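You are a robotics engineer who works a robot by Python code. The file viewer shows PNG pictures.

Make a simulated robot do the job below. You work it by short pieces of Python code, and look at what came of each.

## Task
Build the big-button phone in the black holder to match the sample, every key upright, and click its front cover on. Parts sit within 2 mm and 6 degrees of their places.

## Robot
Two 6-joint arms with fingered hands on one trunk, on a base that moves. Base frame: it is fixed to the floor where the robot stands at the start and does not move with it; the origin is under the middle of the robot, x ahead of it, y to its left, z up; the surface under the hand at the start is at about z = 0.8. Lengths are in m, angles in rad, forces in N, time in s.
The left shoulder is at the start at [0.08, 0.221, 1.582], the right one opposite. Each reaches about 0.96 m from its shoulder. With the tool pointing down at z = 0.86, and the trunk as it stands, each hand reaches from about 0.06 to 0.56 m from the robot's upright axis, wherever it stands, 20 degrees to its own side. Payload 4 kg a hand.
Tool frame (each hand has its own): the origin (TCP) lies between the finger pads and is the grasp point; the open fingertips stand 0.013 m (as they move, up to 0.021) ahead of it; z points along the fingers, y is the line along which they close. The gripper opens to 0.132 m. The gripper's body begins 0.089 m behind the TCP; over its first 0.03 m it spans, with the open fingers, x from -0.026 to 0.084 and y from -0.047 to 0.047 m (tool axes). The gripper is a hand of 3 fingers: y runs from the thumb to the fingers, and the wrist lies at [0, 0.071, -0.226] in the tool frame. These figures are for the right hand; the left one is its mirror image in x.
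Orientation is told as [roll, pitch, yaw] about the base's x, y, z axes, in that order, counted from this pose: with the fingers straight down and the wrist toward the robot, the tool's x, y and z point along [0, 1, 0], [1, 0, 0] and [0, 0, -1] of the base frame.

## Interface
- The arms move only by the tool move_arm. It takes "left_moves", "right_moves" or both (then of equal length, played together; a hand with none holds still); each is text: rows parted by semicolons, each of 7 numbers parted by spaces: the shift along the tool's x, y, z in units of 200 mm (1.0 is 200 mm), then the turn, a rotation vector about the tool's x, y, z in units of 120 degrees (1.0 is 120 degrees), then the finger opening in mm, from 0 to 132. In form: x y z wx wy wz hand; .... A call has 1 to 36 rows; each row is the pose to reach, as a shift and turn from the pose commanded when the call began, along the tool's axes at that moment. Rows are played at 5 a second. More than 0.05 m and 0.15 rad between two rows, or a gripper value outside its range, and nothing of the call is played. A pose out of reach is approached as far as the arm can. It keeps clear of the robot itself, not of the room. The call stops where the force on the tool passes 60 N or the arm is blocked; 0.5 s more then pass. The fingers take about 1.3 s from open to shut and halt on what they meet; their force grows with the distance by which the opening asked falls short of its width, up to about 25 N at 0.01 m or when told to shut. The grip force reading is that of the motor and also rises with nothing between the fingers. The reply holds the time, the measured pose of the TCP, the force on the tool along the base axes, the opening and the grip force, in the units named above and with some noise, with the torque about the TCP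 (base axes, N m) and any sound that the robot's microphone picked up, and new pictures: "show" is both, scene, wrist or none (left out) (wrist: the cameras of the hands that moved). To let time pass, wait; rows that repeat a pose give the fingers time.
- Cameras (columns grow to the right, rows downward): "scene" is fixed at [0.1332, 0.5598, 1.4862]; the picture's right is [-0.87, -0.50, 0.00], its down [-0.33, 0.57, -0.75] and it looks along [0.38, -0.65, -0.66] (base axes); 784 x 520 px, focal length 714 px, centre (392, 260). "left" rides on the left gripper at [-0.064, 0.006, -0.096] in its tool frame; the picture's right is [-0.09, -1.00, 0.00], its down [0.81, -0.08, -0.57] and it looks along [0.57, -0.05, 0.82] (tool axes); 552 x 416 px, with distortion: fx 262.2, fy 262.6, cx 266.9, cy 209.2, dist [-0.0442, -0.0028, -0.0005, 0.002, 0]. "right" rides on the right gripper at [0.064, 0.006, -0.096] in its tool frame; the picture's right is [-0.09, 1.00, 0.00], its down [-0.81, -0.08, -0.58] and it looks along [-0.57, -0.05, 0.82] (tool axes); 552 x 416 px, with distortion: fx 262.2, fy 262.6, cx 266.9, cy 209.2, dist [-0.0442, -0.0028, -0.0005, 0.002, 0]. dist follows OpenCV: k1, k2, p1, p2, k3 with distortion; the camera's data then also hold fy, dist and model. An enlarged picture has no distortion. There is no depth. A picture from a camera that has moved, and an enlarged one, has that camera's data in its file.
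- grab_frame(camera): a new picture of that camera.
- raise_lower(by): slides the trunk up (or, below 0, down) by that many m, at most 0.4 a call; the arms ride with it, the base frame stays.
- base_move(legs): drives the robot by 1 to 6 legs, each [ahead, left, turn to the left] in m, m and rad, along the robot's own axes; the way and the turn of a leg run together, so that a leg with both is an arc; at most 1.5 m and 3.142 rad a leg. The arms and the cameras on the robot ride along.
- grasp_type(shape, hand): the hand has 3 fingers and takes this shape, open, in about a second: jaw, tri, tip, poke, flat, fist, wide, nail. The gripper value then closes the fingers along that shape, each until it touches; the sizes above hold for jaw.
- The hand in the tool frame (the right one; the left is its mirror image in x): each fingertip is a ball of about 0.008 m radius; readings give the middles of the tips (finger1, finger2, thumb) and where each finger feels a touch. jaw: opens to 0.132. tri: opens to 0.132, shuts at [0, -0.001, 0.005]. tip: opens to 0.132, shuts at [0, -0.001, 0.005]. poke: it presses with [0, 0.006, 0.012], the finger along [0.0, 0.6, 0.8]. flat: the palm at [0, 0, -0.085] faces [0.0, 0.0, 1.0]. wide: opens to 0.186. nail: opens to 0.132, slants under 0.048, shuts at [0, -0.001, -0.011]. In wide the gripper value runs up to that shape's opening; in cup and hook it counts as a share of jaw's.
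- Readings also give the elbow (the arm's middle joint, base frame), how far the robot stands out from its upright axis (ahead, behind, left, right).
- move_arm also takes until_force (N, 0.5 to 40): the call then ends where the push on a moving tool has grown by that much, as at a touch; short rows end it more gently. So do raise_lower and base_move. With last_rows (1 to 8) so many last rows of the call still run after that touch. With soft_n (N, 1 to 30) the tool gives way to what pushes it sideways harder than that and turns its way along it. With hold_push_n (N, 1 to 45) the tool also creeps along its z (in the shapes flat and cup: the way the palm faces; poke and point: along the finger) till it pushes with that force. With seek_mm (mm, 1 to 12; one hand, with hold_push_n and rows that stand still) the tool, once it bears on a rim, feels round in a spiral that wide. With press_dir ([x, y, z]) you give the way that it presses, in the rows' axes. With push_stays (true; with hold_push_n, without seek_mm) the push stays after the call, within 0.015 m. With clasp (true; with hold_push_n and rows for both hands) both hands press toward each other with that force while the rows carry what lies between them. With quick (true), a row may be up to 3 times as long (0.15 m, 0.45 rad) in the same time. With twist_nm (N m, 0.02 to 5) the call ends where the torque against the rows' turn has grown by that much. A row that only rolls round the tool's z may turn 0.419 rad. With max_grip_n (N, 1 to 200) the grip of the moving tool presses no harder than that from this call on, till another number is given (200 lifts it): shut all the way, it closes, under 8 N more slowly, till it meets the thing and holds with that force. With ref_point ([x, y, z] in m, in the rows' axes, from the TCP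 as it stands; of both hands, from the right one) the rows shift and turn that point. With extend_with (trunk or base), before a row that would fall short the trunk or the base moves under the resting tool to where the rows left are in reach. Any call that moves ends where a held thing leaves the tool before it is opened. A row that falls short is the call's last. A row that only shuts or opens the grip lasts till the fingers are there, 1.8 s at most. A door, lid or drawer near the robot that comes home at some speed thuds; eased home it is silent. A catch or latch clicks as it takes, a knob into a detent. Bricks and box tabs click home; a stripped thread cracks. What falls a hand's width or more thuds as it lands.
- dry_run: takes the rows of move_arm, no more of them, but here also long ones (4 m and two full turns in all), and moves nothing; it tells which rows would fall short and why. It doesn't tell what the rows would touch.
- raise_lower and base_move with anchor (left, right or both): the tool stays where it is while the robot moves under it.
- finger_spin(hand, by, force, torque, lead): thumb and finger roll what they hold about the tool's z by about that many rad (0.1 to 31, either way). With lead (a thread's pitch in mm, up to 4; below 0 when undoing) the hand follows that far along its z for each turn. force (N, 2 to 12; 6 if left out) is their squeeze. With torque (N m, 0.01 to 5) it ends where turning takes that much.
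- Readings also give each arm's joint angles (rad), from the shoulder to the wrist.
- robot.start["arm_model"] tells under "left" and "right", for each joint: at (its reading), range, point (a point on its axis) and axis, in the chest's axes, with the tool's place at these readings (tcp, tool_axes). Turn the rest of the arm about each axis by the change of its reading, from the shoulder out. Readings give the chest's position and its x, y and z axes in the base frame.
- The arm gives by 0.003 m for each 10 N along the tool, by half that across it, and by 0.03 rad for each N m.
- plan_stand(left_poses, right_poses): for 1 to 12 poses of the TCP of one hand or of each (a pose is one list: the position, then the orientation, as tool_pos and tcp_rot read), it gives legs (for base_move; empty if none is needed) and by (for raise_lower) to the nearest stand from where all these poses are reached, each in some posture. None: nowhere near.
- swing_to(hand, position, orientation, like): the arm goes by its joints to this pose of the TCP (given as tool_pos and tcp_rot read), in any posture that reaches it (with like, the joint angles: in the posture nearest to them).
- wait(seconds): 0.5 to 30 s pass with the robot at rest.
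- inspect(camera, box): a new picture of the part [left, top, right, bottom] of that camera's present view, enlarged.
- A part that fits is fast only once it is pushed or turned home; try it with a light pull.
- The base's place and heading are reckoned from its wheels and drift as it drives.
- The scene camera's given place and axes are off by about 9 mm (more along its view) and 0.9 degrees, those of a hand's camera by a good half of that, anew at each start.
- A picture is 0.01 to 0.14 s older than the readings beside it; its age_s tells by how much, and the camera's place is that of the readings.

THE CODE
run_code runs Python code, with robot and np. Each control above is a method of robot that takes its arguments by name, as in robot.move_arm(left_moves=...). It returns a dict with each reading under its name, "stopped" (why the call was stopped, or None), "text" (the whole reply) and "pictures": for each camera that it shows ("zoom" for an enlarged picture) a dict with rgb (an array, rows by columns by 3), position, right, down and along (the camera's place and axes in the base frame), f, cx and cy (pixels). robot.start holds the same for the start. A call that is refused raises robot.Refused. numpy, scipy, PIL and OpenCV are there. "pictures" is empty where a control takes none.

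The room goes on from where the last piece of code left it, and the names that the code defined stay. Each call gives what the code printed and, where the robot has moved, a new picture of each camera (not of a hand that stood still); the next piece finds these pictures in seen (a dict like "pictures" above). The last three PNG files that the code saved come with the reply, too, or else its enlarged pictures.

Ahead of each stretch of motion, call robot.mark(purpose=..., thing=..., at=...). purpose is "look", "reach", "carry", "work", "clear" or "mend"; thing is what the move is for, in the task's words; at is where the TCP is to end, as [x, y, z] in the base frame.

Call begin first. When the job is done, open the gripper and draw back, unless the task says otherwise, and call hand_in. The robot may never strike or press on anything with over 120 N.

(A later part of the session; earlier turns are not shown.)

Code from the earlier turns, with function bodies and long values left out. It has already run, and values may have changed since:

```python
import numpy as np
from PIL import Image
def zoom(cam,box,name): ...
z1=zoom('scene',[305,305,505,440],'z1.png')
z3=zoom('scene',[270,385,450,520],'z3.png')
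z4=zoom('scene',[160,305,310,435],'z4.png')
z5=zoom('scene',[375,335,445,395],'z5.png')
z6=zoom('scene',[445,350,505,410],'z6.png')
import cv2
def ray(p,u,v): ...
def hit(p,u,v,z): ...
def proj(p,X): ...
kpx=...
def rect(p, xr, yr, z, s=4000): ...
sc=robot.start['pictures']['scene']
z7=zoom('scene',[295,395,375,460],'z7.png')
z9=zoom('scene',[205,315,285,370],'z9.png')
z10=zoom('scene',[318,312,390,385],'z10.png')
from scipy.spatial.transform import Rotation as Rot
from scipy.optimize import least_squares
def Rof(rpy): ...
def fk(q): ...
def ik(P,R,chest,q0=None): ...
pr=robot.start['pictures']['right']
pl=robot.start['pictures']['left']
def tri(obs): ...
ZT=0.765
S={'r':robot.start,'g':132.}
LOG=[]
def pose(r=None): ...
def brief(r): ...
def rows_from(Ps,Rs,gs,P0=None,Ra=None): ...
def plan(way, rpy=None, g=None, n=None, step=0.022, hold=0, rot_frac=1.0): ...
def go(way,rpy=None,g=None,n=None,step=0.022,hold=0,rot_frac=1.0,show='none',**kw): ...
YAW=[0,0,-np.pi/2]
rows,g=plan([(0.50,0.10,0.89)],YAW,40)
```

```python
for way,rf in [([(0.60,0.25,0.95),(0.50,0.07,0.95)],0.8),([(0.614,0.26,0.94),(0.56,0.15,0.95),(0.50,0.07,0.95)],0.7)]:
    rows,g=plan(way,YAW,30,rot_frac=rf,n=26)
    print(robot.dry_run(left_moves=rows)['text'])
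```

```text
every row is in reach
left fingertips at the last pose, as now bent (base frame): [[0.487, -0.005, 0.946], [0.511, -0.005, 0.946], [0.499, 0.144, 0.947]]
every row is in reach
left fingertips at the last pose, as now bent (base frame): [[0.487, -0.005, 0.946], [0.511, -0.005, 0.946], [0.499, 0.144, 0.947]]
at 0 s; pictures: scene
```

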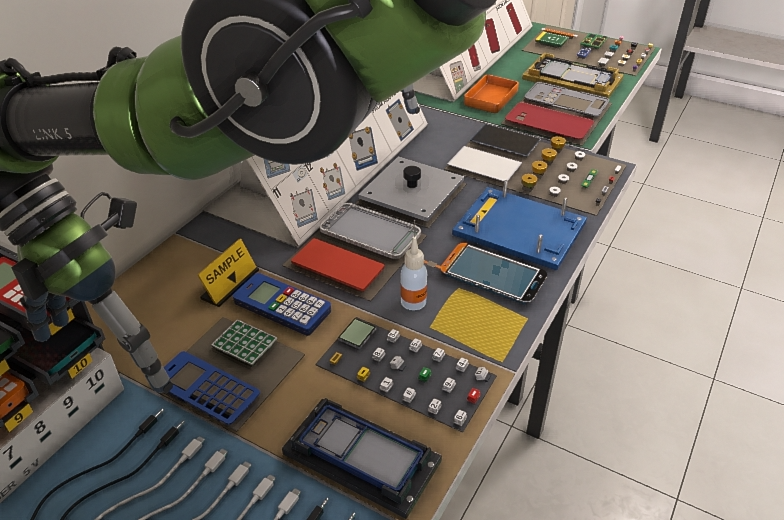

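```python
robot.mark(purpose='reach',thing='speaker',at=[0.503,0.066,0.772])
r=robot.grasp_type(shape='nail',hand='left');S['r']=r;print(r['text'])
r=go([(0.60,0.25,0.95),(0.495,0.07,0.95)],YAW,30,rot_frac=0.8,n=24)
print(r['text'])
VIEWS=[]
def snap(name=None):
    r=robot.grab_frame(camera='left');p=r['pictures']['left'];p['tcp']=pose();VIEWS.append(p)
    if name:Image.fromarray(p['rgb']).save(name)
    return p
v1=snap()
print({a:b for a,b in v1.items() if a!='rgb'})
```

```text
t: 0.9
left_tool_pos: [0.6141, 0.2928, 0.9866]
left_tcp_rot: [-0.001, 0.003, 0.0]
left_wrist_force: [0.1, 0.1, -0.7]
left_torque: [-0.05, 0.06, 0.0]
left_grip_width: 0.1318
left_gripper_force: 0.0
left_shape: nail
left_fingertips: [[-0.0123, 0.0738, 0.0045], [0.0126, 0.0744, 0.0042], [0.0005, -0.0755, 0.0033]]
left_joint angles: [0.117, 0.75, 0.0, 0.578, -0.084, -2.019, -0.127]
left_elbow: [0.3632, 0.2542, 1.3324]
right_tool_pos: [0.6393, -0.2347, 1.0111]
right_tcp_rot: [0.0, 0.004, 0.001]
right_wrist_force: [-1.0, -0.3, -0.2]
right_torque: [-0.02, 0.0, 0.0]
right_grip_width: 0.132
right_gripper_force: 0.1
right_shape: jaw
right_fingertips: [[0.0121, 0.0737, 0.0051], [-0.0122, 0.0735, 0.0048], [-0.0006, -0.075, 0.0034]]
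right_joint angles: [0.024, 0.836, 0.0, 0.494, -0.017, -2.026, -0.026]
right_elbow: [0.3829, -0.2281, 1.3607]
trunk travel left (down, up): [-0.834, 0.006]
robot x, y, heading: [0.0012, -0.0035, -0.001]
stands out: [0.767, 0.29, 0.336, 0.294]
chest position: [0.0069, 0.0004, 1.5821]
chest axes: [[1.0, 0.0, -0.0038], [0.0, 1.0, -0.0002], [0.0038, 0.0002, 1.0]]
t 7.0 stop None pos [0.4942, 0.07, 0.9499] rot [-0.003, 0.003, -1.573] F [-0.6, 1.2, 0.7] w 0.0299 gf 0.2 q [-0.497, 0.241, 0.0, 1.295, -0.634, -1.855, -1.157] chest 1.5831
t: 7.0
left_tool_pos: [0.4942, 0.07, 0.9499]
left_tcp_rot: [-0.003, 0.003, -1.573]
left_wrist_force: [-0.6, 1.2, 0.7]
left_torque: [-0.02, -0.03, 0.0]
left_grip_width: 0.0299
left_gripper_force: 0.2
left_shape: nail
left_fingertips: [[-0.012, 0.0237, -0.0108], [0.0112, 0.0226, -0.0105], [-0.0005, -0.0239, -0.0117]]
left_joint angles: [-0.497, 0.241, 0.0, 1.295, -0.634, -1.855, -1.157]
left_elbow: [0.1902, 0.1635, 1.225]
right_tool_pos: [0.638, -0.2371, 1.0118]
right_tcp_rot: [0.0, 0.004, 0.001]
right_wrist_force: [0.4, 0.3, 0.3]
right_torque: [-0.01, 0.02, 0.01]
right_grip_width: 0.132
right_gripper_force: 0.1
right_shape: jaw
right_fingertips: [[0.0121, 0.0737, 0.0051], [-0.0122, 0.0735, 0.0048], [-0.0006, -0.075, 0.0034]]
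right_joint angles: [0.024, 0.84, 0.0, 0.485, -0.017, -2.023, -0.026]
right_elbow: [0.3874, -0.229, 1.3585]
left joints allow a turn about the tool's z of: [1.745, -0.349]
trunk travel left (down, up): [-0.834, 0.006]
robot x, y, heading: [0.0012, -0.0035, -0.001]
stands out: [0.766, 0.29, 0.317, 0.295]
chest position: [0.0051, -0.0005, 1.5831]
chest axes: [[1.0, 0.0, -0.0031], [0.0, 1.0, 0.0005], [0.0031, -0.0005, 1.0]]
{'position': array([0.4294, 0.0638, 1.0478]), 'right': array([-0.0912,  0.9958,  0.0038]), 'down': array([0.8148, 0.0724, 0.5752]), 'along': array([ 0.5725,  0.0555, -0.818 ]), 'f': 262.2, 'cx': 266.9, 'cy': 209.2, 'fy': 262.6, 'dist': array([-0.0442, -0.0028, -0.0005,  0.002 ,  0.    ]), 'model': 'radial', 'age_s': 0.031, 'tcp': (array([0.4942, 0.07  , 0.9499]), array([[ 1.    , -0.0022, -0.003 ],
       [-0.0022, -1.    ,  0.003 ],
       [-0.003 , -0.003 , -1.    ]]))}
at 7 s; pictures: scene, left
```

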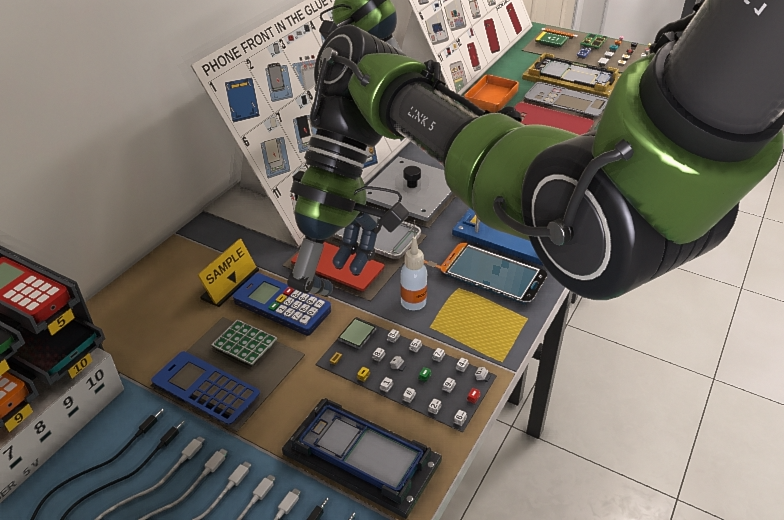

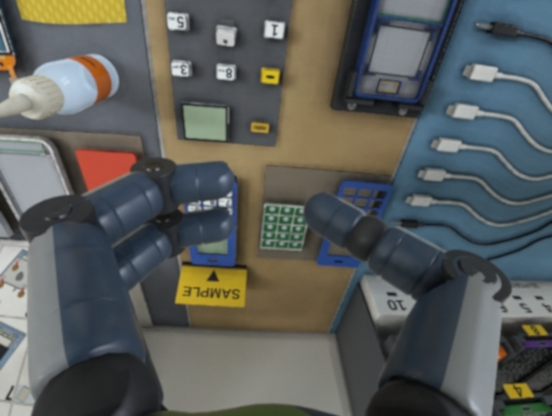

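```python
a=zoom('left',[160,140,380,270],'a.png')
b=zoom('scene',[285,215,395,310],'b.png')
c1=zoom('left',[150,0,310,150],'c.png')
print({k:v for k,v in c1.items() if k!='rgb'},c1['rgb'].shape)
```

```text
{'position': array([0.4294, 0.0638, 1.0478]), 'right': array([-0.0912,  0.9958,  0.0038]), 'down': array([0.8148, 0.0724, 0.5752]), 'along': array([ 0.5725,  0.0555, -0.818 ]), 'f': 687.9, 'cx': 379.1, 'cy': 572.5, 'age_s': 0.031} (417, 552, 3)
at 7 s; pictures: a.png, b.png, c.png
```

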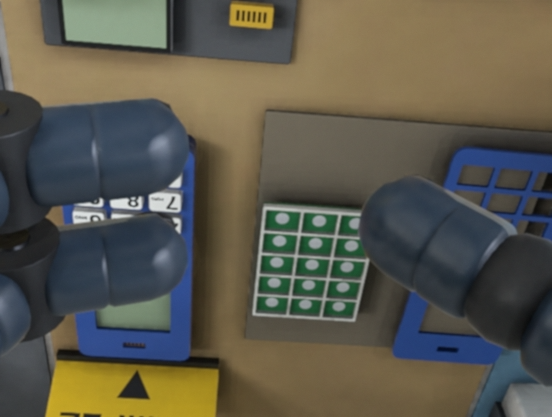

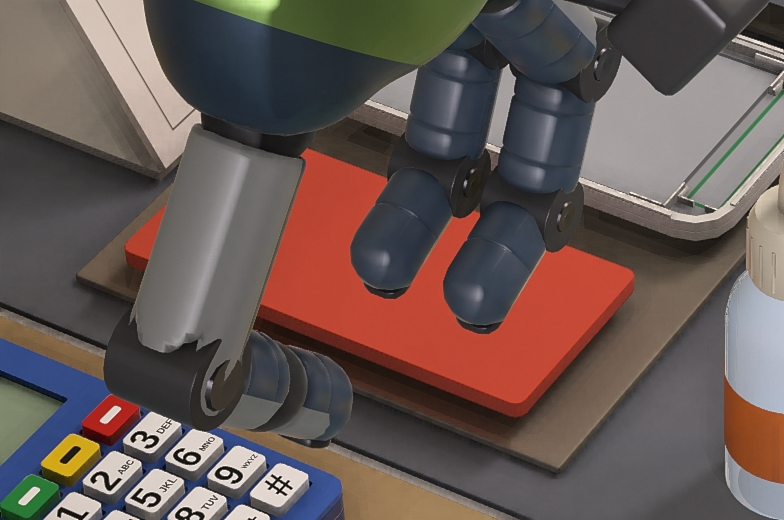

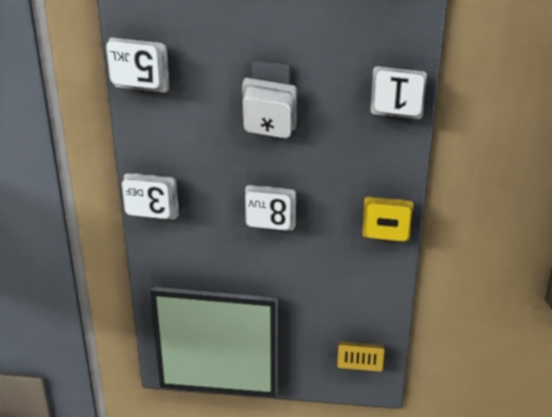

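```python
q0=np.array(S['r']['left_joint angles'])
pts=[(0.625,0.1,0.78),(0.62,0.186,0.78),(0.505,0.01,0.77),(0.46,-0.01,0.78),(0.324,-0.01,0.78),(0.324,-0.01,0.82),(0.35,0.17,0.84),(0.455,0.17,0.78)]
for yaw in [-np.pi,0]:
  for dz in [0,-0.05,-0.1,-0.15]:
    print('yaw',yaw,'dz',dz)
    for P in pts:
        q=q0
        for y in np.linspace(-np.pi/2,yaw,5): q,e=ik(np.array(P),Rof([0,0,y]),np.array([0.0069,0,1.582+dz]),q)
        print('   ',P,q.round(2),round(e,4))
a=zoom('scene',[328,245,378,282],'a.png')
b=zoom('scene',[295,268,340,302],'b.png')
```

```text
yaw -3.141592653589793 dz 0
    (0.625, 0.1, 0.78) [-0.25  0.58  0.    0.21 -1.21 -0.16 -1.75] 0.0321
    (0.62, 0.186, 0.78) [-0.07  0.57  0.    0.21 -0.75 -0.07 -2.34] 0.0212
    (0.505, 0.01, 0.77) [-0.54  0.4   0.    0.43 -1.03 -0.39 -1.72] 0.0
    (0.46, -0.01, 0.78) [-0.65  0.22  0.    0.76 -0.82 -0.55 -1.88] 0.0
    (0.324, -0.01, 0.78) [-0.94 -0.08  0.    1.14 -0.82 -0.78 -1.69] 0.0
    (0.324, -0.01, 0.82) [-0.93 -0.15  0.    1.34 -0.73 -0.88 -1.82] 0.0
    (0.35, 0.17, 0.84) [-0.25 -0.38  0.    1.59 -0.31 -0.56 -2.68] 0.0
    (0.455, 0.17, 0.78) [-0.17 -0.03  0.    1.08 -0.29 -0.38 -2.74] 0.0
yaw -3.141592653589793 dz -0.05
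    (0.625, 0.1, 0.78) [-0.25  0.56  0.    0.38 -0.55 -0.31 -2.41] 0.0
    (0.62, 0.186, 0.78) [-0.07  0.43  0.    0.62 -0.14 -0.36 -2.96] 0.0
    (0.505, 0.01, 0.77) [-0.54  0.21  0.    0.92 -0.62 -0.6  -2.18] 0.0
    (0.46, -0.01, 0.78) [-0.65  0.11  0.    1.09 -0.63 -0.71 -2.12] 0.0
    (0.324, -0.01, 0.78) [-0.93 -0.16  0.    1.39 -0.71 -0.91 -1.85] 0.0
    (0.324, -0.01, 0.82) [-0.93 -0.2   0.    1.55 -0.66 -1.   -1.94] 0.0
    (0.35, 0.17, 0.84) [-0.25 -0.43  0.    1.78 -0.25 -0.69 -2.75] 0.0
    (0.455, 0.17, 0.78) [-0.17 -0.11  0.    1.34 -0.21 -0.55 -2.84] 0.0
yaw -3.141592653589793 dz -0.1
    (0.625, 0.1, 0.78) [-0.25  1.01  0.   -0.44 -2.2  -0.2  -0.74] 0.0
    (0.62, 0.186, 0.78) [-0.07  1.04  0.   -0.55 -2.92 -0.21 -0.16] 0.0
    (0.505, 0.01, 0.77) [-0.54  0.13  0.    1.18 -0.5  -0.76 -2.34] 0.0
    (0.46, -0.01, 0.78) [-0.65  0.05  0.    1.32 -0.53 -0.86 -2.25] 0.0
    (0.324, -0.01, 0.78) [-0.93 -0.21  0.    1.59 -0.65 -1.02 -1.96] 0.0
    (0.324, -0.01, 0.82) [-0.93 -0.24  0.    1.73 -0.61 -1.12 -2.04] 0.0
    (0.35, 0.17, 0.84) [-0.25 -0.47  0.    1.96 -0.22 -0.82 -2.8 ] 0.0
    (0.455, 0.17, 0.78) [-0.17 -0.16  0.    1.54 -0.17 -0.7  -2.89] 0.0
yaw -3.141592653589793 dz -0.15
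    (0.625, 0.1, 0.78) [-0.25  0.32  0.    1.12 -0.23 -0.77 -2.78] 0.0
    (0.62, 0.186, 0.78) [-0.07  0.26  0.    1.2  -0.07 -0.77 -3.04] 0.0
    (0.505, 0.01, 0.77) [-0.54  0.09  0.    1.39 -0.43 -0.91 -2.43] 0.0
    (0.46, -0.01, 0.78) [-0.64  0.02  0.    1.51 -0.48 -0.99 -2.34] 0.0
    (0.324, -0.01, 0.78) [-0.93 -0.24  0.    1.76 -0.6  -1.14 -2.06] 0.0
    (0.324, -0.01, 0.82) [-0.93 -0.25  0.    1.89 -0.58 -1.24 -2.13] 0.0
    (0.35, 0.17, 0.84) [-0.25 -0.48  0.    2.11 -0.2  -0.96 -2.83] 0.0
    (0.455, 0.17, 0.78) [-0.17 -0.19  0.    1.72 -0.14 -0.85 -2.92] 0.0
yaw 0 dz 0
    (0.625, 0.1, 0.78) [-0.2   0.67  0.    0.21  0.13 -1.27  0.14] 0.0946
    (0.62, 0.186, 0.78) [-0.06  0.66  0.    0.21  0.04 -1.3   0.04] 0.0861
    (0.505, 0.01, 0.77) [-0.41  0.61  0.    0.21  0.26 -1.3   0.28] 0.0547
    (0.46, -0.01, 0.78) [-0.48  0.59  0.    0.21  0.31 -1.34  0.33] 0.0334
    (0.324, -0.01, 0.78) [-0.64  0.24  0.    0.74  0.39 -1.57  0.52] 0.0
    (0.324, -0.01, 0.82) [-0.64  0.14  0.    1.02  0.4  -1.74  0.59] 0.0
    (0.35, 0.17, 0.84) [-0.15 -0.03  0.    1.28  0.1  -1.95  0.15] 0.0
    (0.455, 0.17, 0.78) [-0.11  0.55  0.    0.21  0.07 -1.44  0.08] 0.0067
yaw 0 dz -0.05
    (0.625, 0.1, 0.78) [-0.2   0.73  0.    0.21  0.13 -1.4   0.15] 0.0686
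    (0.62, 0.186, 0.78) [-0.06  0.72  0.    0.21  0.04 -1.43  0.04] 0.06
    (0.505, 0.01, 0.77) [-0.41  0.67  0.    0.21  0.26 -1.44  0.3 ] 0.0274
    (0.46, -0.01, 0.78) [-0.48  0.66  0.    0.21  0.3  -1.49  0.35] 0.0064
    (0.324, -0.01, 0.78) [-0.64  0.12  0.    1.07  0.4  -1.78  0.6 ] 0.0
    (0.324, -0.01, 0.82) [-0.64  0.07  0.    1.26  0.42 -1.9   0.66] 0.0
    (0.35, 0.17, 0.84) [-0.15 -0.07  0.    1.49  0.11 -2.11  0.17] 0.0
    (0.455, 0.17, 0.78) [-0.11  0.33  0.    0.79  0.08 -1.81  0.11] 0.0
yaw 0 dz -0.1
    (0.625, 0.1, 0.78) [-0.2   0.79  0.    0.21  0.13 -1.54  0.16] 0.0454
    (0.62, 0.186, 0.78) [-0.06  0.79  0.    0.21  0.04 -1.57  0.05] 0.0368
    (0.505, 0.01, 0.77) [-0.4   0.73  0.    0.21  0.26 -1.59  0.32] 0.003
    (0.46, -0.01, 0.78) [-0.48  0.45  0.    0.75  0.31 -1.84  0.46] 0.0
    (0.324, -0.01, 0.78) [-0.64  0.06  0.    1.31  0.42 -1.93  0.67] 0.0
    (0.324, -0.01, 0.82) [-0.64  0.03  0.    1.46  0.45 -2.05  0.73] 0.0
    (0.35, 0.17, 0.84) [-0.15 -0.1   0.    1.66  0.12 -2.25  0.19] 0.0
    (0.455, 0.17, 0.78) [-0.11  0.24  0.    1.08  0.08 -2.01  0.12] 0.0
yaw 0 dz -0.15
    (0.625, 0.1, 0.78) [-0.2   0.86  0.    0.21  0.13 -1.67  0.17] 0.0249
    (0.62, 0.186, 0.78) [-0.06  0.85  0.    0.21  0.04 -1.7   0.05] 0.0162
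    (0.505, 0.01, 0.77) [-0.4   0.52  0.    0.77  0.28 -1.94  0.42] 0.0
    (0.46, -0.01, 0.78) [-0.48  0.38  0.    1.03  0.34 -2.03  0.53] 0.0
    (0.324, -0.01, 0.78) [-0.64  0.03  0.    1.5   0.45 -2.07  0.74] 0.0
    (0.324, -0.01, 0.82) [-0.64  0.02  0.    1.62  0.49 -2.18  0.81] 0.0
    (0.35, 0.17, 0.84) [-0.15 -0.11  0.    1.81  0.14 -2.4   0.22] 0.0
    (0.455, 0.17, 0.78) [-0.11  0.19  0.    1.29  0.09 -2.18  0.14] 0.0
at 7 s; pictures: a.png, b.png
```

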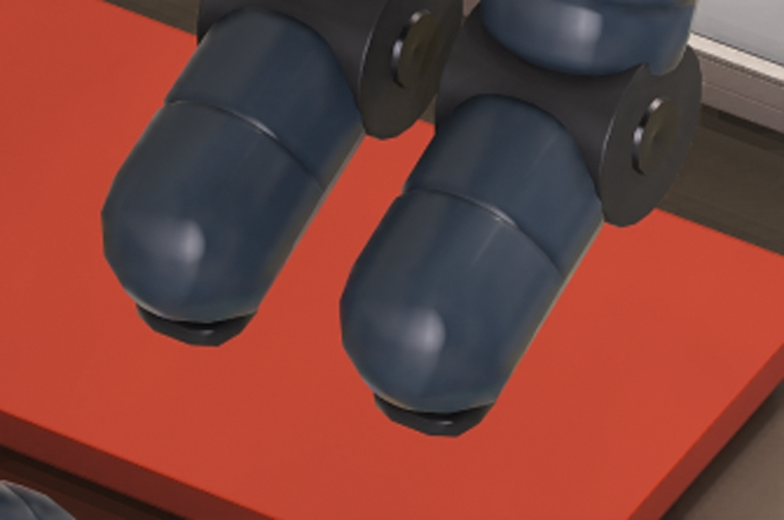

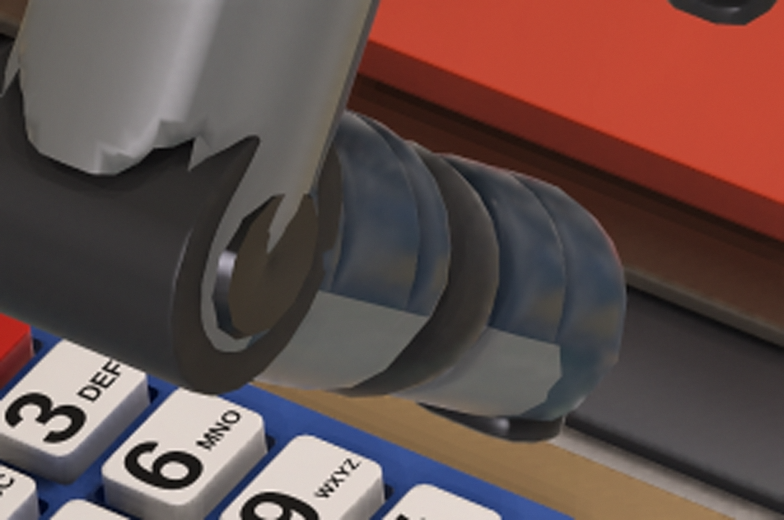

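```python
v1z=[zoom('left',b,'a.png') for b in ([330,0,450,120],[250,160,400,275],[160,0,300,150])]
for p in v1z:p['tcp']=pose()
r=robot.grasp_type(shape='tip',hand='left');S['r']=r;S['g']=132.
Y2=[0,0,np.pi]
rows,g=plan([(0.497,0.068,0.95)],[0,0,-np.pi+1e-4],22,n=18)
print(robot.dry_run(left_moves=rows)['text'])
r=go([(0.497,0.068,0.95)],[0,0,-np.pi+1e-4],22,n=18)
print(r['left_fingertips'])
v2=snap('v2.png')
```

```text
every row is in reach
left fingertips at the last pose, as now bent (base frame): [[0.423, 0.079, 0.945], [0.423, 0.055, 0.945], [0.569, 0.067, 0.946]]
t 11.9 stop None pos [0.4976, 0.0673, 0.9489] rot [0.001, 0.001, -3.141] F [-0.1, -1.2, -0.3] w 0.0215 gf 0.0 q [-0.421, -0.014, 0.0, 1.609, -0.326, -0.963, -2.62] chest 1.5831
[[-0.0123, 0.0194, 0.0047], [0.0123, 0.018, 0.0053], [0.0008, -0.0195, 0.004]]
at 12 s; pictures: scene, left, a.png, v2.png
```

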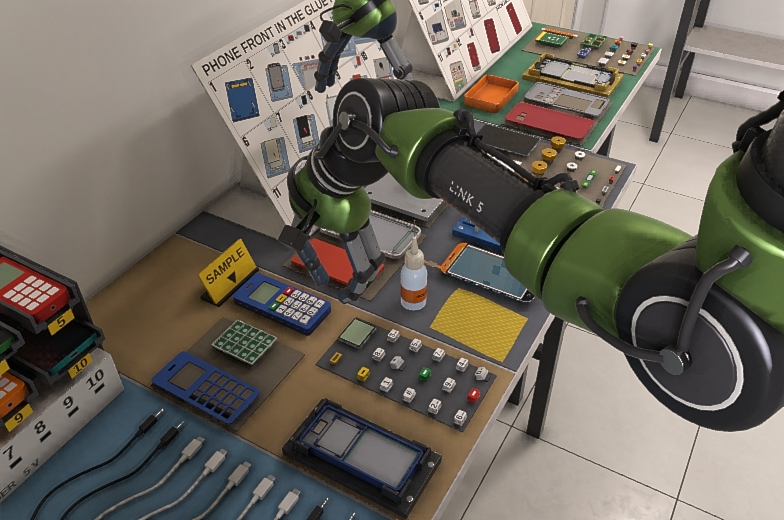

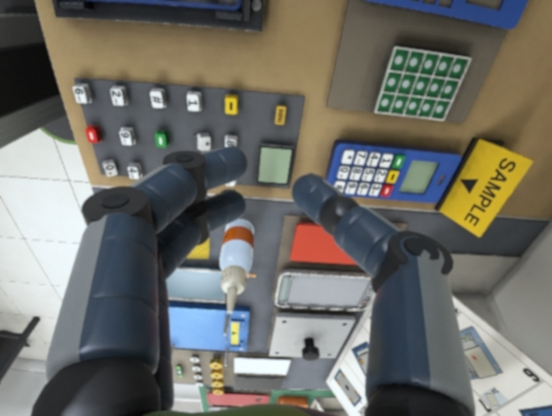

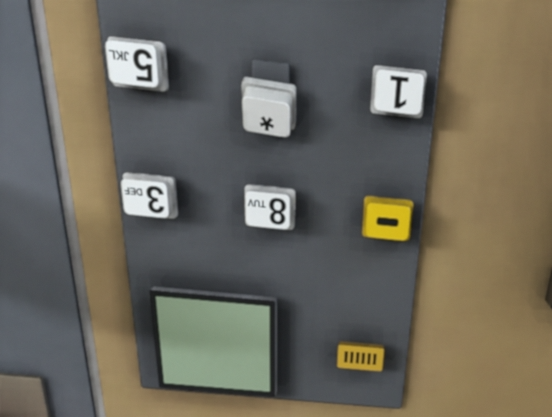

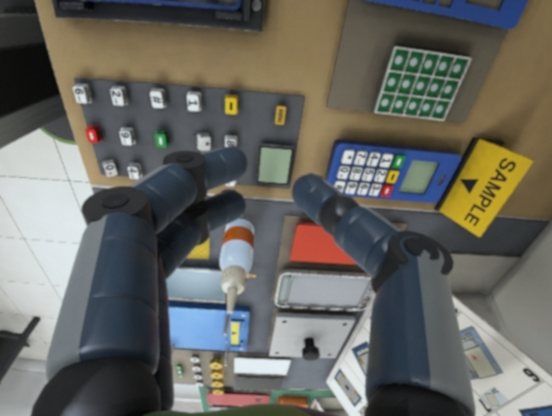

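```python
def hz(box,name='tmp.png'):
    p=zoom('left',box,name);p['tcp']=pose();return p
v2z={'spk':hz([215,80,335,190]),'board':hz([365,35,485,125]),'keys':hz([65,70,215,185]),'sample':hz([320,130,470,215]),'tips':hz([190,130,350,250])}
r=robot.raise_lower(by=-0.09);S['r']=r;brief(r);print(r['right_tool_pos'])
v3=snap()
v3z={'spk':hz([220,90,340,180],'a.png'),'tips':hz([190,130,350,250],'b.png'),'board':hz([400,30,552,170],'c.png')}
```

```text
t 13.6 stop None pos [0.4959, 0.0675, 0.8619] rot [0.002, 0.001, -3.141] F [1.3, 0.3, -0.3] w 0.0215 gf 0.0 q [-0.421, -0.016, 0.0, 1.616, -0.326, -0.967, -2.62] chest 1.4917
[0.6393, -0.2359, 0.9213]
at 14 s; pictures: scene, right, left, a.png, b.png, c.png
```

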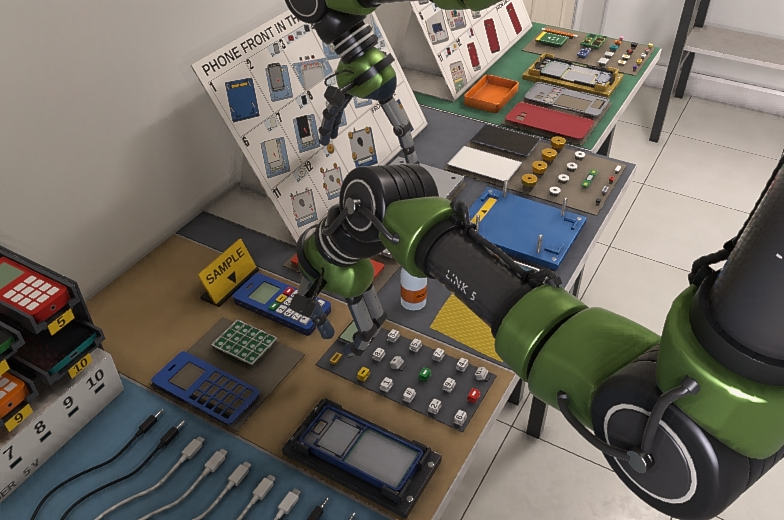

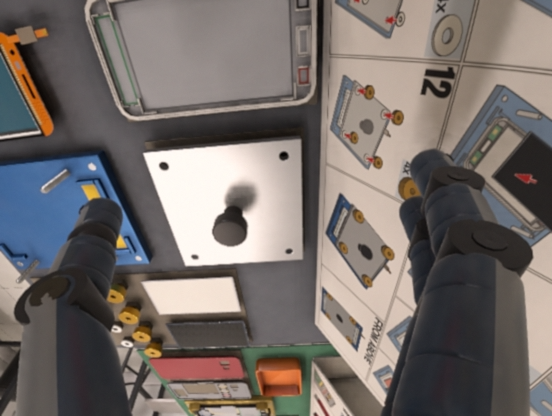

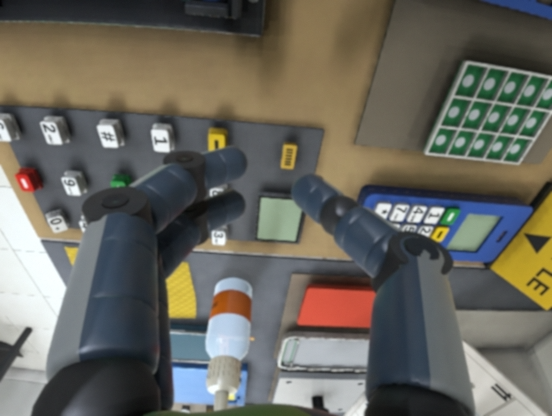

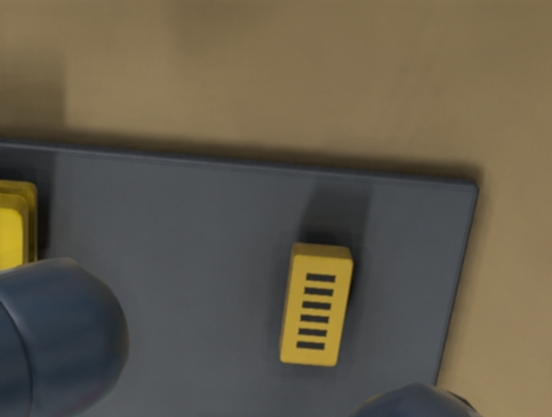

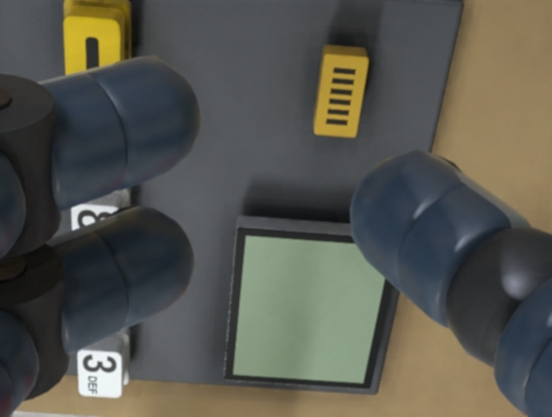

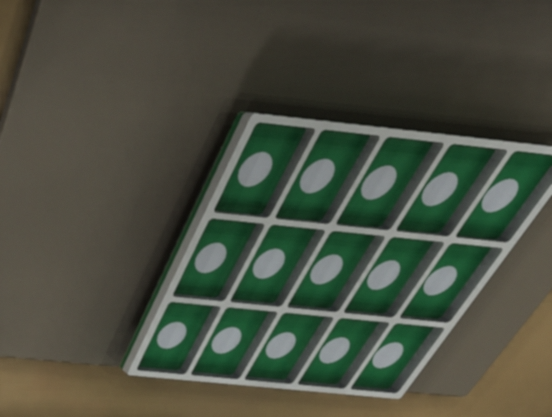

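```python
rs=[robot.grab_frame(camera='left') for i in range(6)]
print(rs[0].keys())
for r in rs: print(r.get('t'),r['pictures']['left']['position'],r['pictures']['left']['along'],r.get('left_tool_pos'))
st=zoom('scene',[295,295,390,365],'a.png')
b=zoom('scene',[340,320,385,355],'b.png')
c=zoom('scene',[295,300,340,335],'c.png')
```

```text
dict_keys(['stopped', 'text', 'taken', 'pictures'])
None [0.4892 0.131  0.9571] [ 0.0564 -0.5734 -0.8174] None
None [0.4892 0.131  0.9571] [ 0.0564 -0.5734 -0.8174] None
None [0.4892 0.131  0.9571] [ 0.0564 -0.5734 -0.8174] None
None [0.4892 0.131  0.9571] [ 0.0564 -0.5734 -0.8174] None
None [0.4892 0.131  0.9571] [ 0.0564 -0.5734 -0.8174] None
None [0.4892 0.131  0.9571] [ 0.0564 -0.5734 -0.8174] None
at 14 s; pictures: a.png, b.png, c.png
```

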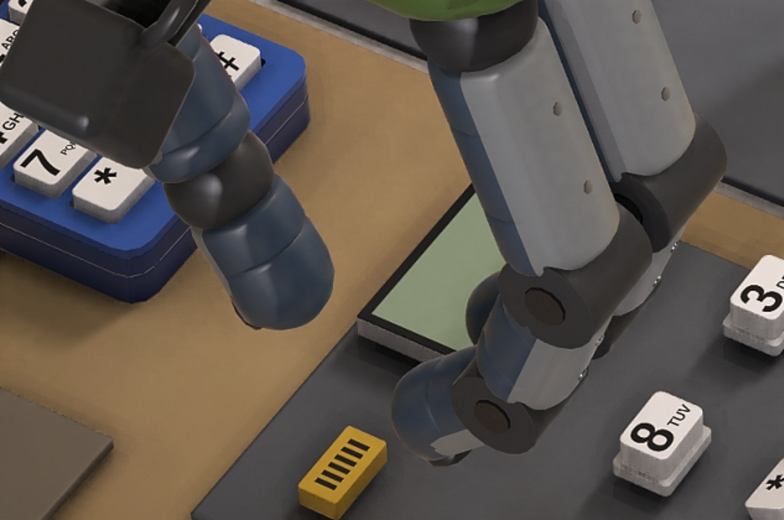

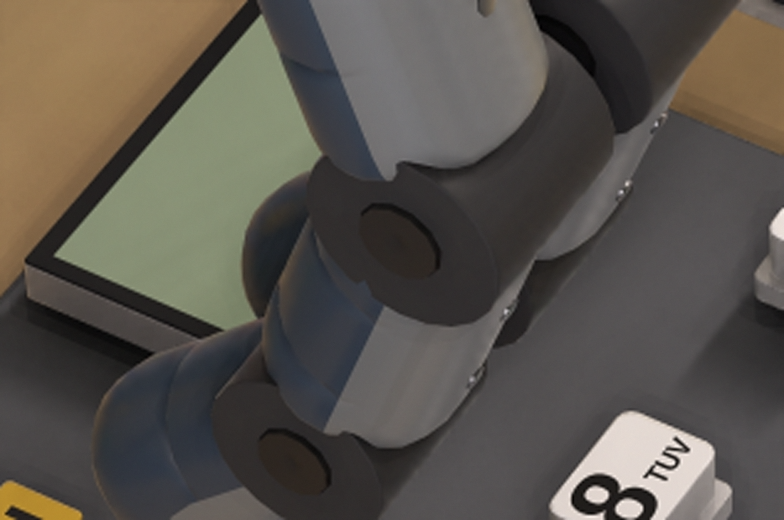

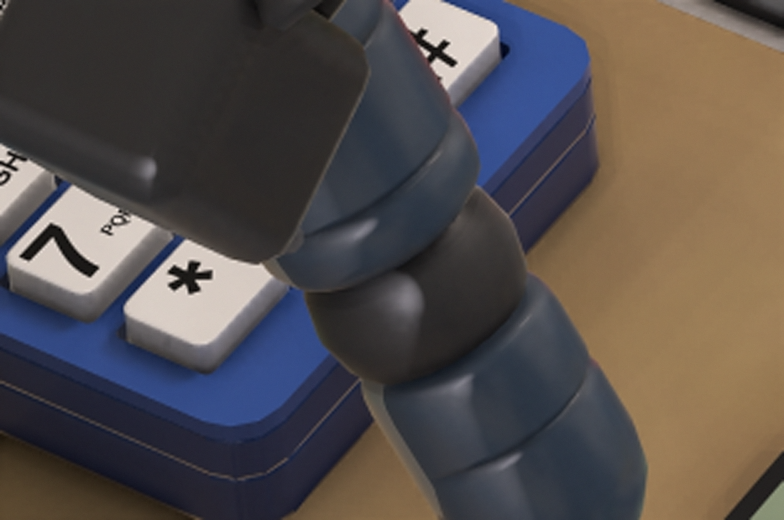

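```python
def camR(p): return np.array([p['right'],p['down'],p['along']]).T
for p in [pl,v1,v2,v3,seen['left']]:
    if 'tcp' in p: P,R=p['tcp']
    elif p is pl: P,R=pose(robot.start)
    else: P,R=pose()
    print(p['position'],P,R.T@(p['position']-P),(R.T@camR(p)).T.ravel())
print(rs[0]['text'],rs[0]['taken'])
r=robot.wait(seconds=0.5);brief(r);print(r['left_fingertips']);p=robot.grab_frame(camera='left')['pictures']['left'];print(p['position'],p['along'],p['right'])
r=robot.wait(seconds=0.5);brief(r);print(r['left_fingertips']);p=robot.grab_frame(camera='left')['pictures']['left'];print(p['position'],p['along'],p['right'])
S['r']=r
```

```text
[0.6209 0.2285 1.0817] [0.614  0.2926 0.9862] [-0.0642  0.0068 -0.0954] [-0.0925 -0.9957 -0.0009  0.8131 -0.075  -0.5774  0.5748 -0.0541  0.8165]
[0.4294 0.0638 1.0478] [0.4942 0.07   0.9499] [-0.0651  0.006  -0.0977] [-0.0934 -0.9956 -0.0005  0.8129 -0.0759 -0.5774  0.5748 -0.0543  0.8164]
[0.4907 0.13   1.0465] [0.4976 0.0673 0.9489] [-0.0626  0.0068 -0.0977] [-0.0921 -0.9958 -0.0014  0.8151 -0.0745 -0.5744  0.5718 -0.054   0.8185]
[0.4892 0.131  0.9571] [0.4959 0.0675 0.8619] [-0.0633  0.0066 -0.0953] [-0.0946 -0.9956 -0.0011  0.815  -0.0768 -0.5744  0.5718 -0.0552  0.8186]
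[0.4892 0.131  0.9571] [0.4959 0.0675 0.8619] [-0.0633  0.0066 -0.0953] [-0.0946 -0.9956 -0.0011  0.815  -0.0768 -0.5744  0.5718 -0.0552  0.8186]
taken 
t 14.1 stop None pos [0.4963, 0.0675, 0.8616] rot [0.001, 0.001, -3.141] F [-0.1, -0.3, 0.0] w 0.0215 gf 0.0 q [-0.421, -0.016, 0.0, 1.614, -0.326, -0.967, -2.62] chest 1.4916
[[-0.0123, 0.0194, 0.0047], [0.0123, 0.018, 0.0053], [0.0008, -0.0195, 0.004]]
[0.4896 0.1309 0.9569] [ 0.0563 -0.5733 -0.8174] [0.9955 0.0952 0.0018]
t 14.6 stop None pos [0.4962, 0.0675, 0.8616] rot [0.002, 0.001, -3.141] F [0.3, 0.2, 0.3] w 0.0215 gf 0.1 q [-0.421, -0.016, 0.0, 1.614, -0.326, -0.967, -2.62] chest 1.4916
[[-0.0123, 0.0194, 0.0047], [0.0123, 0.018, 0.0053], [0.0008, -0.0195, 0.004]]
[0.4895 0.1309 0.9569] [ 0.0564 -0.5734 -0.8174] [0.9955 0.0952 0.0019]
at 15 s; pictures: scene
```

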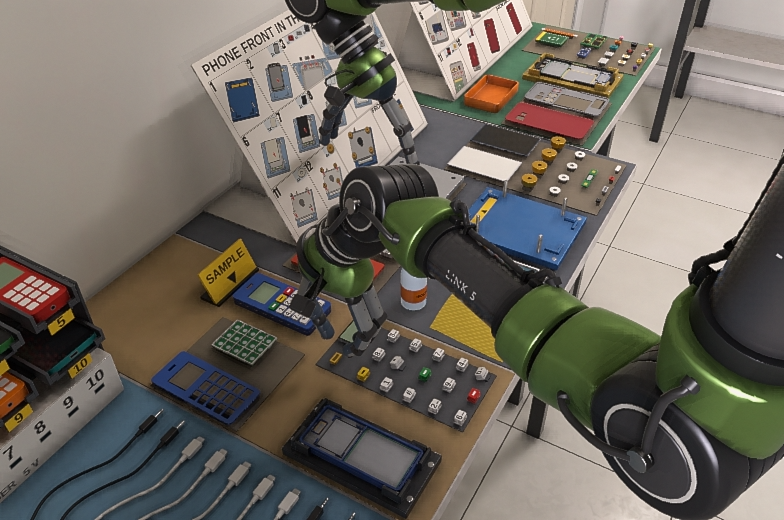

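```python
from scipy import ndimage as ndi
def blobs(p,maskfn,amin,amax):
    m=maskfn(p['rgb'].astype(float))
    lab,n=ndi.label(m);out=[]
    for i,s in enumerate(ndi.find_objects(lab)):
        mm=ndi.binary_fill_holes(lab[s]==i+1);a=mm.sum()
        if amin<a<amax:
            cy,cx=ndi.center_of_mass(mm);h,w=mm.shape
            out.append((cx+s[1].start,cy+s[0].start,a,a/(w*h)))
    return np.array(out)
def show(ims,name,cols=2):
    ims=[i['rgb'] if isinstance(i,dict) else i for i in ims]
    h=max(i.shape[0] for i in ims);w=max(i.shape[1] for i in ims);rows=(len(ims)+cols-1)//cols
    M=np.zeros((h*rows,w*cols,3),np.uint8)
    for k,i in enumerate(ims):M[k//cols*h:k//cols*h+i.shape[0],k%cols*w:k%cols*w+i.shape[1]]=i
    Image.fromarray(M).save(name)
show([v1z[0],v1z[1],v1z[2],v2z['spk']],'a.png')
show([v2z['board'],v2z['keys'],v2z['sample'],v2z['tips']],'b.png')
dm=lambda I:(I[...,0]>0.62*np.percentile(I[...,0],98))&(I[...,1]<I[...,0]*1.2)&(I[...,2]>I[...,0]*0.92)
for p,a0,a1 in [(z9,600,1600),(v1z[1],60,400),(v2z['board'],150,900),(v3z['board'],300,1400)]:
    B=blobs(p,dm,a0,a1);print(len(B));print(B.round(1))
```

```text
15
[[ 320.3  113.1 1038.     0.8]
 [ 392.9  146.2 1058.     0.8]
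 [ 466.   179.8 1075.     0.8]
 [ 241.7  190.  1070.     0.8]
 [ 540.1  213.7 1097.     0.8]
 [ 314.5  223.9 1094.     0.8]
 [ 614.8  248.  1121.     0.8]
 [ 388.3  258.3 1112.     0.8]
 [ 161.   268.6 1110.     0.8]
 [ 462.7  293.  1138.     0.8]
 [ 234.4  303.4 1127.     0.8]
 [ 537.9  328.1 1157.     0.8]
 [ 308.4  338.7 1150.     0.8]
 [ 383.4  374.2 1174.     0.8]
 [ 459.2  410.2 1200.     0.8]]
14
[[ 83.7 176.7 237.    0.8]
 [137.1 180.4 234.    0.8]
 [188.7 183.9 191.    0.7]
 [ 79.5 209.2 218.    0.8]
 [131.7 212.8 220.    0.8]
 [386.9 217.7 163.    0.4]
 [183.5 216.2 216.    0.8]
 [529.4 227.5 175.    0.7]
 [ 75.7 240.3 210.    0.8]
 [126.6 243.6 204.    0.8]
 [541.7 244.1 152.    0.5]
 [177.4 246.8 203.    0.8]
 [171.2 276.  190.    0.8]
 [544.9 293.8  65.    0.2]]
13
[[281.  145.7 898.    0.7]
 [346.  152.8 886.    0.7]
 [410.4 159.8 875.    0.7]
 [116.8 229.4 799.    0.8]
 [179.6 235.9 790.    0.7]
 [242.2 242.3 786.    0.7]
 [304.2 248.8 773.    0.7]
 [366.  255.2 771.    0.7]
 [ 86.3 318.7 701.    0.8]
 [146.6 324.7 692.    0.8]
 [206.5 330.6 685.    0.8]
 [266.2 336.5 682.    0.7]
 [325.3 342.3 676.    0.7]]
12
[[254.7 168.8 808.    0.7]
 [316.8 175.6 801.    0.7]
 [378.4 182.1 789.    0.7]
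 [439.2 188.7 781.    0.7]
 [210.1 257.5 665.    0.7]
 [268.4 263.2 653.    0.7]
 [326.  269.  640.    0.7]
 [383.2 274.6 636.    0.7]
 [171.2 334.8 547.    0.7]
 [225.9 339.9 536.    0.7]
 [280.2 344.9 530.    0.7]
 [333.9 350.  528.    0.7]]
at 15 s; pictures: a.png, b.png
```

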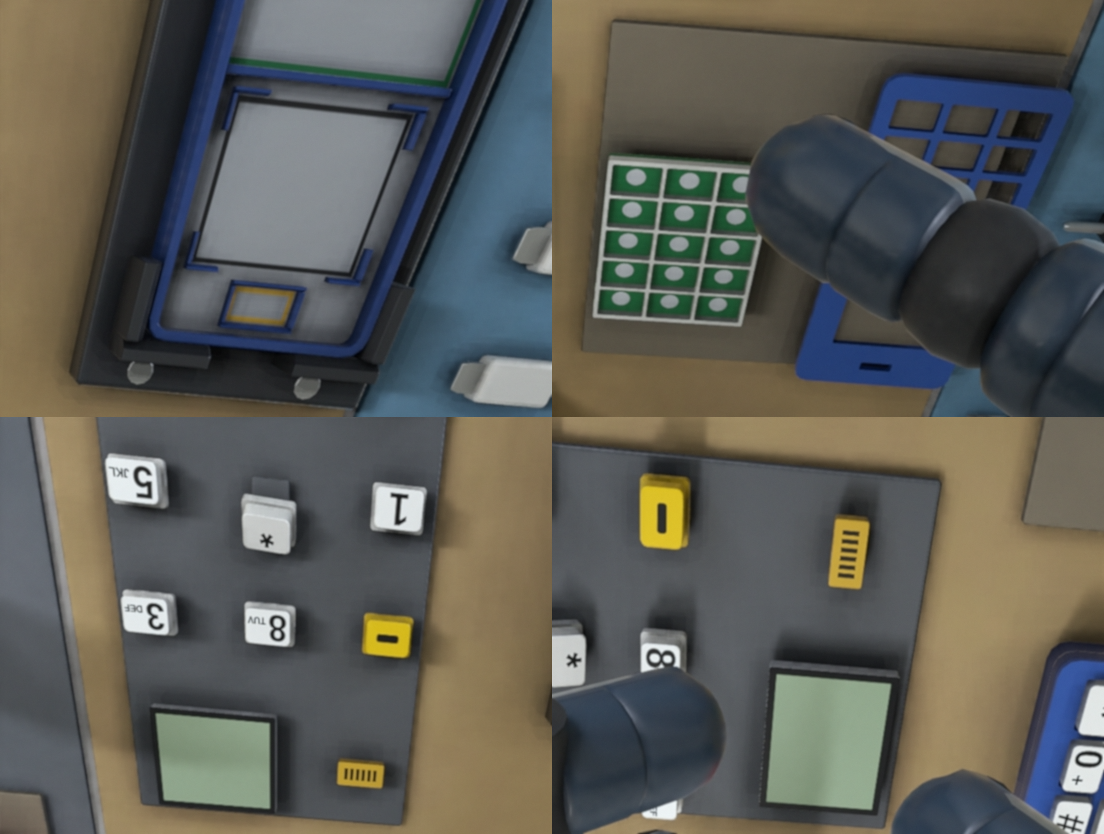

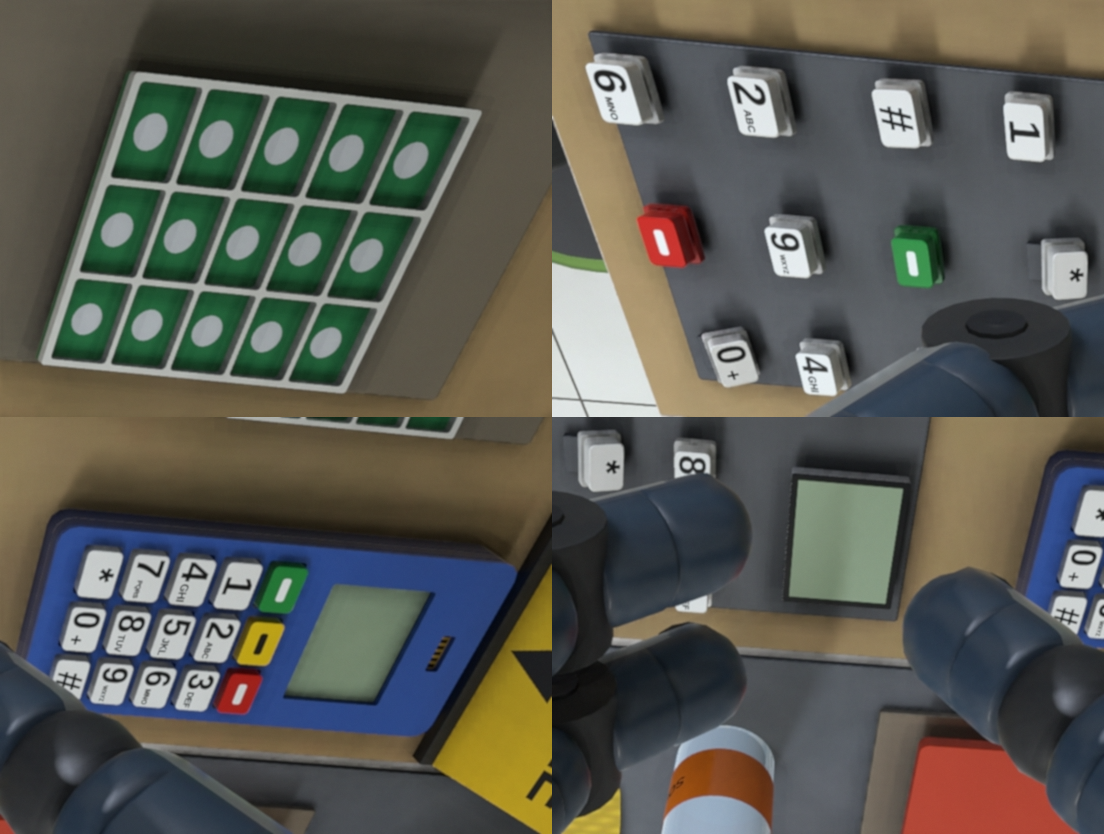

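```python
def prof(img,c,nrm,rng,tan=None,wd=0):
    s=np.arange(-rng,rng+.01,0.25)
    ts=np.arange(-wd,wd+.01,1.0) if wd else np.array([0.])
    t=np.array([-nrm[1],nrm[0]])
    X=c[0]+s[None]*nrm[0]+ts[:,None]*t[0];Y=c[1]+s[None]*nrm[1]+ts[:,None]*t[1]
    return s,ndi.map_coordinates(img,[Y,X],order=1,mode='nearest').mean(0)
def edge(img,a,b,rng=5,sign=0,n=9,m=0.15,sig=1.0):
    a=np.array(a,float);b=np.array(b,float);t=(b-a)/np.linalg.norm(b-a);nrm=np.array([t[1],-t[0]]);out=[]
    for u in np.linspace(m,1-m,n):
        c=a+(b-a)*u
        if not(2<c[0]<img.shape[1]-3 and 2<c[1]<img.shape[0]-3):continue
        s,v=prof(img,c,nrm,rng+3,wd=2);g=ndi.gaussian_filter1d(v,sig*4,order=1)*4
        g=np.abs(g) if sign==0 else g*sign
        g[np.abs(s)>rng]=-1e9;i=np.argmax(g)
        if g[i-1]<-1e8 or g[i+1]<-1e8:continue
        d=0.5*(g[i-1]-g[i+1])/(g[i-1]-2*g[i]+g[i+1]-1e-9)
        out.append(np.r_[c+nrm*(s[i]+0.25*d),g[i]])
    return np.array(out).reshape(-1,3)
def quad(img,C,rng=4,sign=0):
    L=[]
    for i in range(4):
        E=edge(img,C[i],C[(i+1)%4],rng,sign,n=13)
        vx,vy,x0,y0=cv2.fitLine(E[:,:2].astype(np.float32),cv2.DIST_HUBER,0.3,0.01,0.01).ravel()
        L.append(np.cross([x0,y0,1],[x0+vx,y0+vy,1]))
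    Q=[np.cross(L[i-1],L[i]) for i in range(4)]
    return np.array([q[:2]/q[2] for q in Q])
gray=lambda p:p['rgb'].astype(float).mean(2)
OBS=[]  # (camera group, picture, point name, u, v)
def add(grp,p,name,uv):OBS.append((grp,p,name,float(uv[0]),float(uv[1])))
# display glass corners, order: (+x,+y),(+x,-y),(-x,-y),(-x,+y)
for grp,p,C in [('s',z10,[(289,181),(402,53),(538,108),(430,240)]),('v1',v1z[2],[(270,389),(164,382),(157,293),(270,303)]),('v2',v2z['spk'],[(343,264),(329,392),(214,386),(224,255)]),('v3',v3z['tips'],[(386,245),(365,383),(234,376),(246,235)])]:
    Q=quad(gray(p),C,4);print(grp,Q.round(1).tolist())
    for i in range(4):
        if grp=='v3' and i==0:continue
        add(grp,p,'dg%d'%i,Q[i])
def darkc(p,c,r,bright=False):
    g=p['rgb'].astype(float)[...,2 if bright else 0];y,x=np.mgrid[:g.shape[0],:g.shape[1]]
    m=((x-c[0])/r[0])**2+((y-c[1])/r[1])**2<1
    lo,hi=np.percentile(g[m],[3,97]);w=((g-lo) if bright else (hi-g))/(hi-lo);w=np.clip((w-0.35)/0.3,0,1)*m
    return np.array([(w*x).sum(),(w*y).sum()])/w.sum()
add('s',z10,'Y',darkc(z10,(458,426),(19,19)));add('v1',v1z[2],'Y',darkc(v1z[2],(387,222),(16,12)));add('v2',v2z['spk'],'Y',darkc(v2z['spk'],(109,518),(1,1)) if 0 else darkc(v2z['spk'],(109,101+0),(12,20)) if 0 else darkc(v2z['spk'],(109,518-417),(12,20)))
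add('s',z5,'G',darkc(z5,(522,321),(26,26),True));add('v2',v2z['keys'],'G',darkc(v2z['keys'],(360,262),(12,20),True))
add('s',z6,'R',darkc(z6,(384,375),(26,26),True));add('v2',v2z['keys'],'R',darkc(v2z['keys'],(109,242),(13,20),True))
# seat outline (inner edge of the black line)
for grp,p,C in [('s',z7,[(251,391),(404,192),(589,280),(436,486)]),('v1',v1z[0],[(349,272),(203,258),(242,102),(406,119)])]:
    Q=quad(gray(p),C,3);print(grp,Q.round(1).tolist())
    for i in range(4):add(grp,p,'seat%d'%i,Q[i])
def grid(c):return np.array([[c[0]+i*c[3]*np.cos(c[5])-j*c[4]*np.sin(c[5]),c[1]+i*c[3]*np.sin(c[5])+j*c[4]*np.cos(c[5]),c[2]] for i in range(-2,3) for j in range(-1,2)])
for grp,p,a0,a1,c in [('s',z9,600,1600,(388.3,258.3)),('v1',v1z[1],185,400,(126.6,243.6)),('v2',v2z['board'],150,900,(242.2,242.3)),('v3',v3z['board'],300,1400,(326,269))]:
    B=blobs(p,dm,a0,a1);B=B[B[:,3]>0.65]
    c3=hit(p,c[0],c[1],0.779);G=proj(p,grid([*c3,0.0133,0.0173,0]))
    for b in B:
        i=np.argmin(np.linalg.norm(G-b[:2],axis=1))
        if np.linalg.norm(G[i]-b[:2])<12 and not(grp=='v1' and b[1]<190 and b[0]>180):add(grp,p,'dot%d'%i,b[:2])
for o in OBS:
    if not o[2].startswith('dot'):print(o[0],o[2],round(o[3],1),round(o[4],1))
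def adj(p,d):
    q=dict(p);C=camR(p);C2=C@Rot.from_rotvec(d[3:6]).as_matrix()
    q['position']=np.array(p['position'])+C@d[:3];q['right'],q['down'],q['along']=C2.T;return q
def bundle(OBS,sp=0.0004,sr=0.0015):
    names=sorted({o[2] for o in OBS});grps=sorted({o[0] for o in OBS if o[0]!='s'})
    X0={n:tri([(o[1],o[3],o[4]) for o in OBS if o[2]==n])[0] if sum(o[2]==n for o in OBS)>1 else None for n in names}
    names=[n for n in names if X0[n] is not None];O=[o for o in OBS if o[2] in names]
    def un(x):
        return x[:6],x[6:12],{g:x[12+6*i:18+6*i] for i,g in enumerate(grps)},{n:x[12+6*len(grps)+3*i:][:3] for i,n in enumerate(names)}
    def f(x):
        ds,dh,dv,X=un(x);res=[];cache={}
        for g,p,n,u,v in O:
            if id(p) not in cache:cache[id(p)]=adj(p,ds if g=='s' else dh+dv[g])
            res+=list((proj(cache[id(p)],X[n])[0]-[u,v])/0.5)
        res+=list(ds/np.array([.006,.006,.01,.012,.012,.012]))+list(dh/np.array([.003,.003,.005,.007,.007,.007]))
        for g in grps:res+=list(dv[g]/np.array([sp]*3+[sr]*3))
        return np.array(res)
    s=least_squares(f,np.r_[np.zeros(12+6*len(grps)),np.concatenate([X0[n] for n in names])],x_scale=1e-3,loss='soft_l1')
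    cov=np.linalg.inv(s.jac.T@s.jac)
    print('rms px',0.5*np.sqrt(np.mean(s.fun[:2*len(O)]**2)),'sd hand',np.sqrt(np.diag(cov))[6:12])
    return un(s.x)
DS,DH,DV,X=bundle(OBS)
print(DS,DH,DV)
for n in X:print(n,X[n])
```

```text
s [[289.8, 179.2], [400.2, 50.8], [536.3, 107.5], [428.1, 239.0]]
v1 [[269.6, 391.5], [163.3, 382.8], [154.9, 295.5], [269.3, 305.5]]
v2 [[350.8, 267.2], [328.4, 393.3], [213.6, 384.3], [223.9, 256.6]]
v3 [[391.1, 246.0], [363.1, 383.0], [232.3, 374.3], [245.2, 234.9]]
Traceback (most recent call last):
  File "code19", line 47, in <module>
    Q=quad(gray(p),C,3);print(grp,Q.round(1).tolist())
  File "code19", line 24, in quad
    vx,vy,x0,y0=cv2.fitLine(E[:,:2].astype(np.float32),cv2.DIST_HUBER,0.3,0.01,0.01).ravel()
                ~~~~~~~~~~~^^^^^^^^^^^^^^^^^^^^^^^^^^^^^^^^^^^^^^^^^^^^^^^^^^^^^^^^^
cv2.error: OpenCV(4.12.0) /io/opencv/modules/imgproc/src/linefit.cpp:50: error: (-215:Assertion failed) count > 0 in function 'fitLine2D_wods'
at 15 s; pictures: none, as the robot has not moved
```

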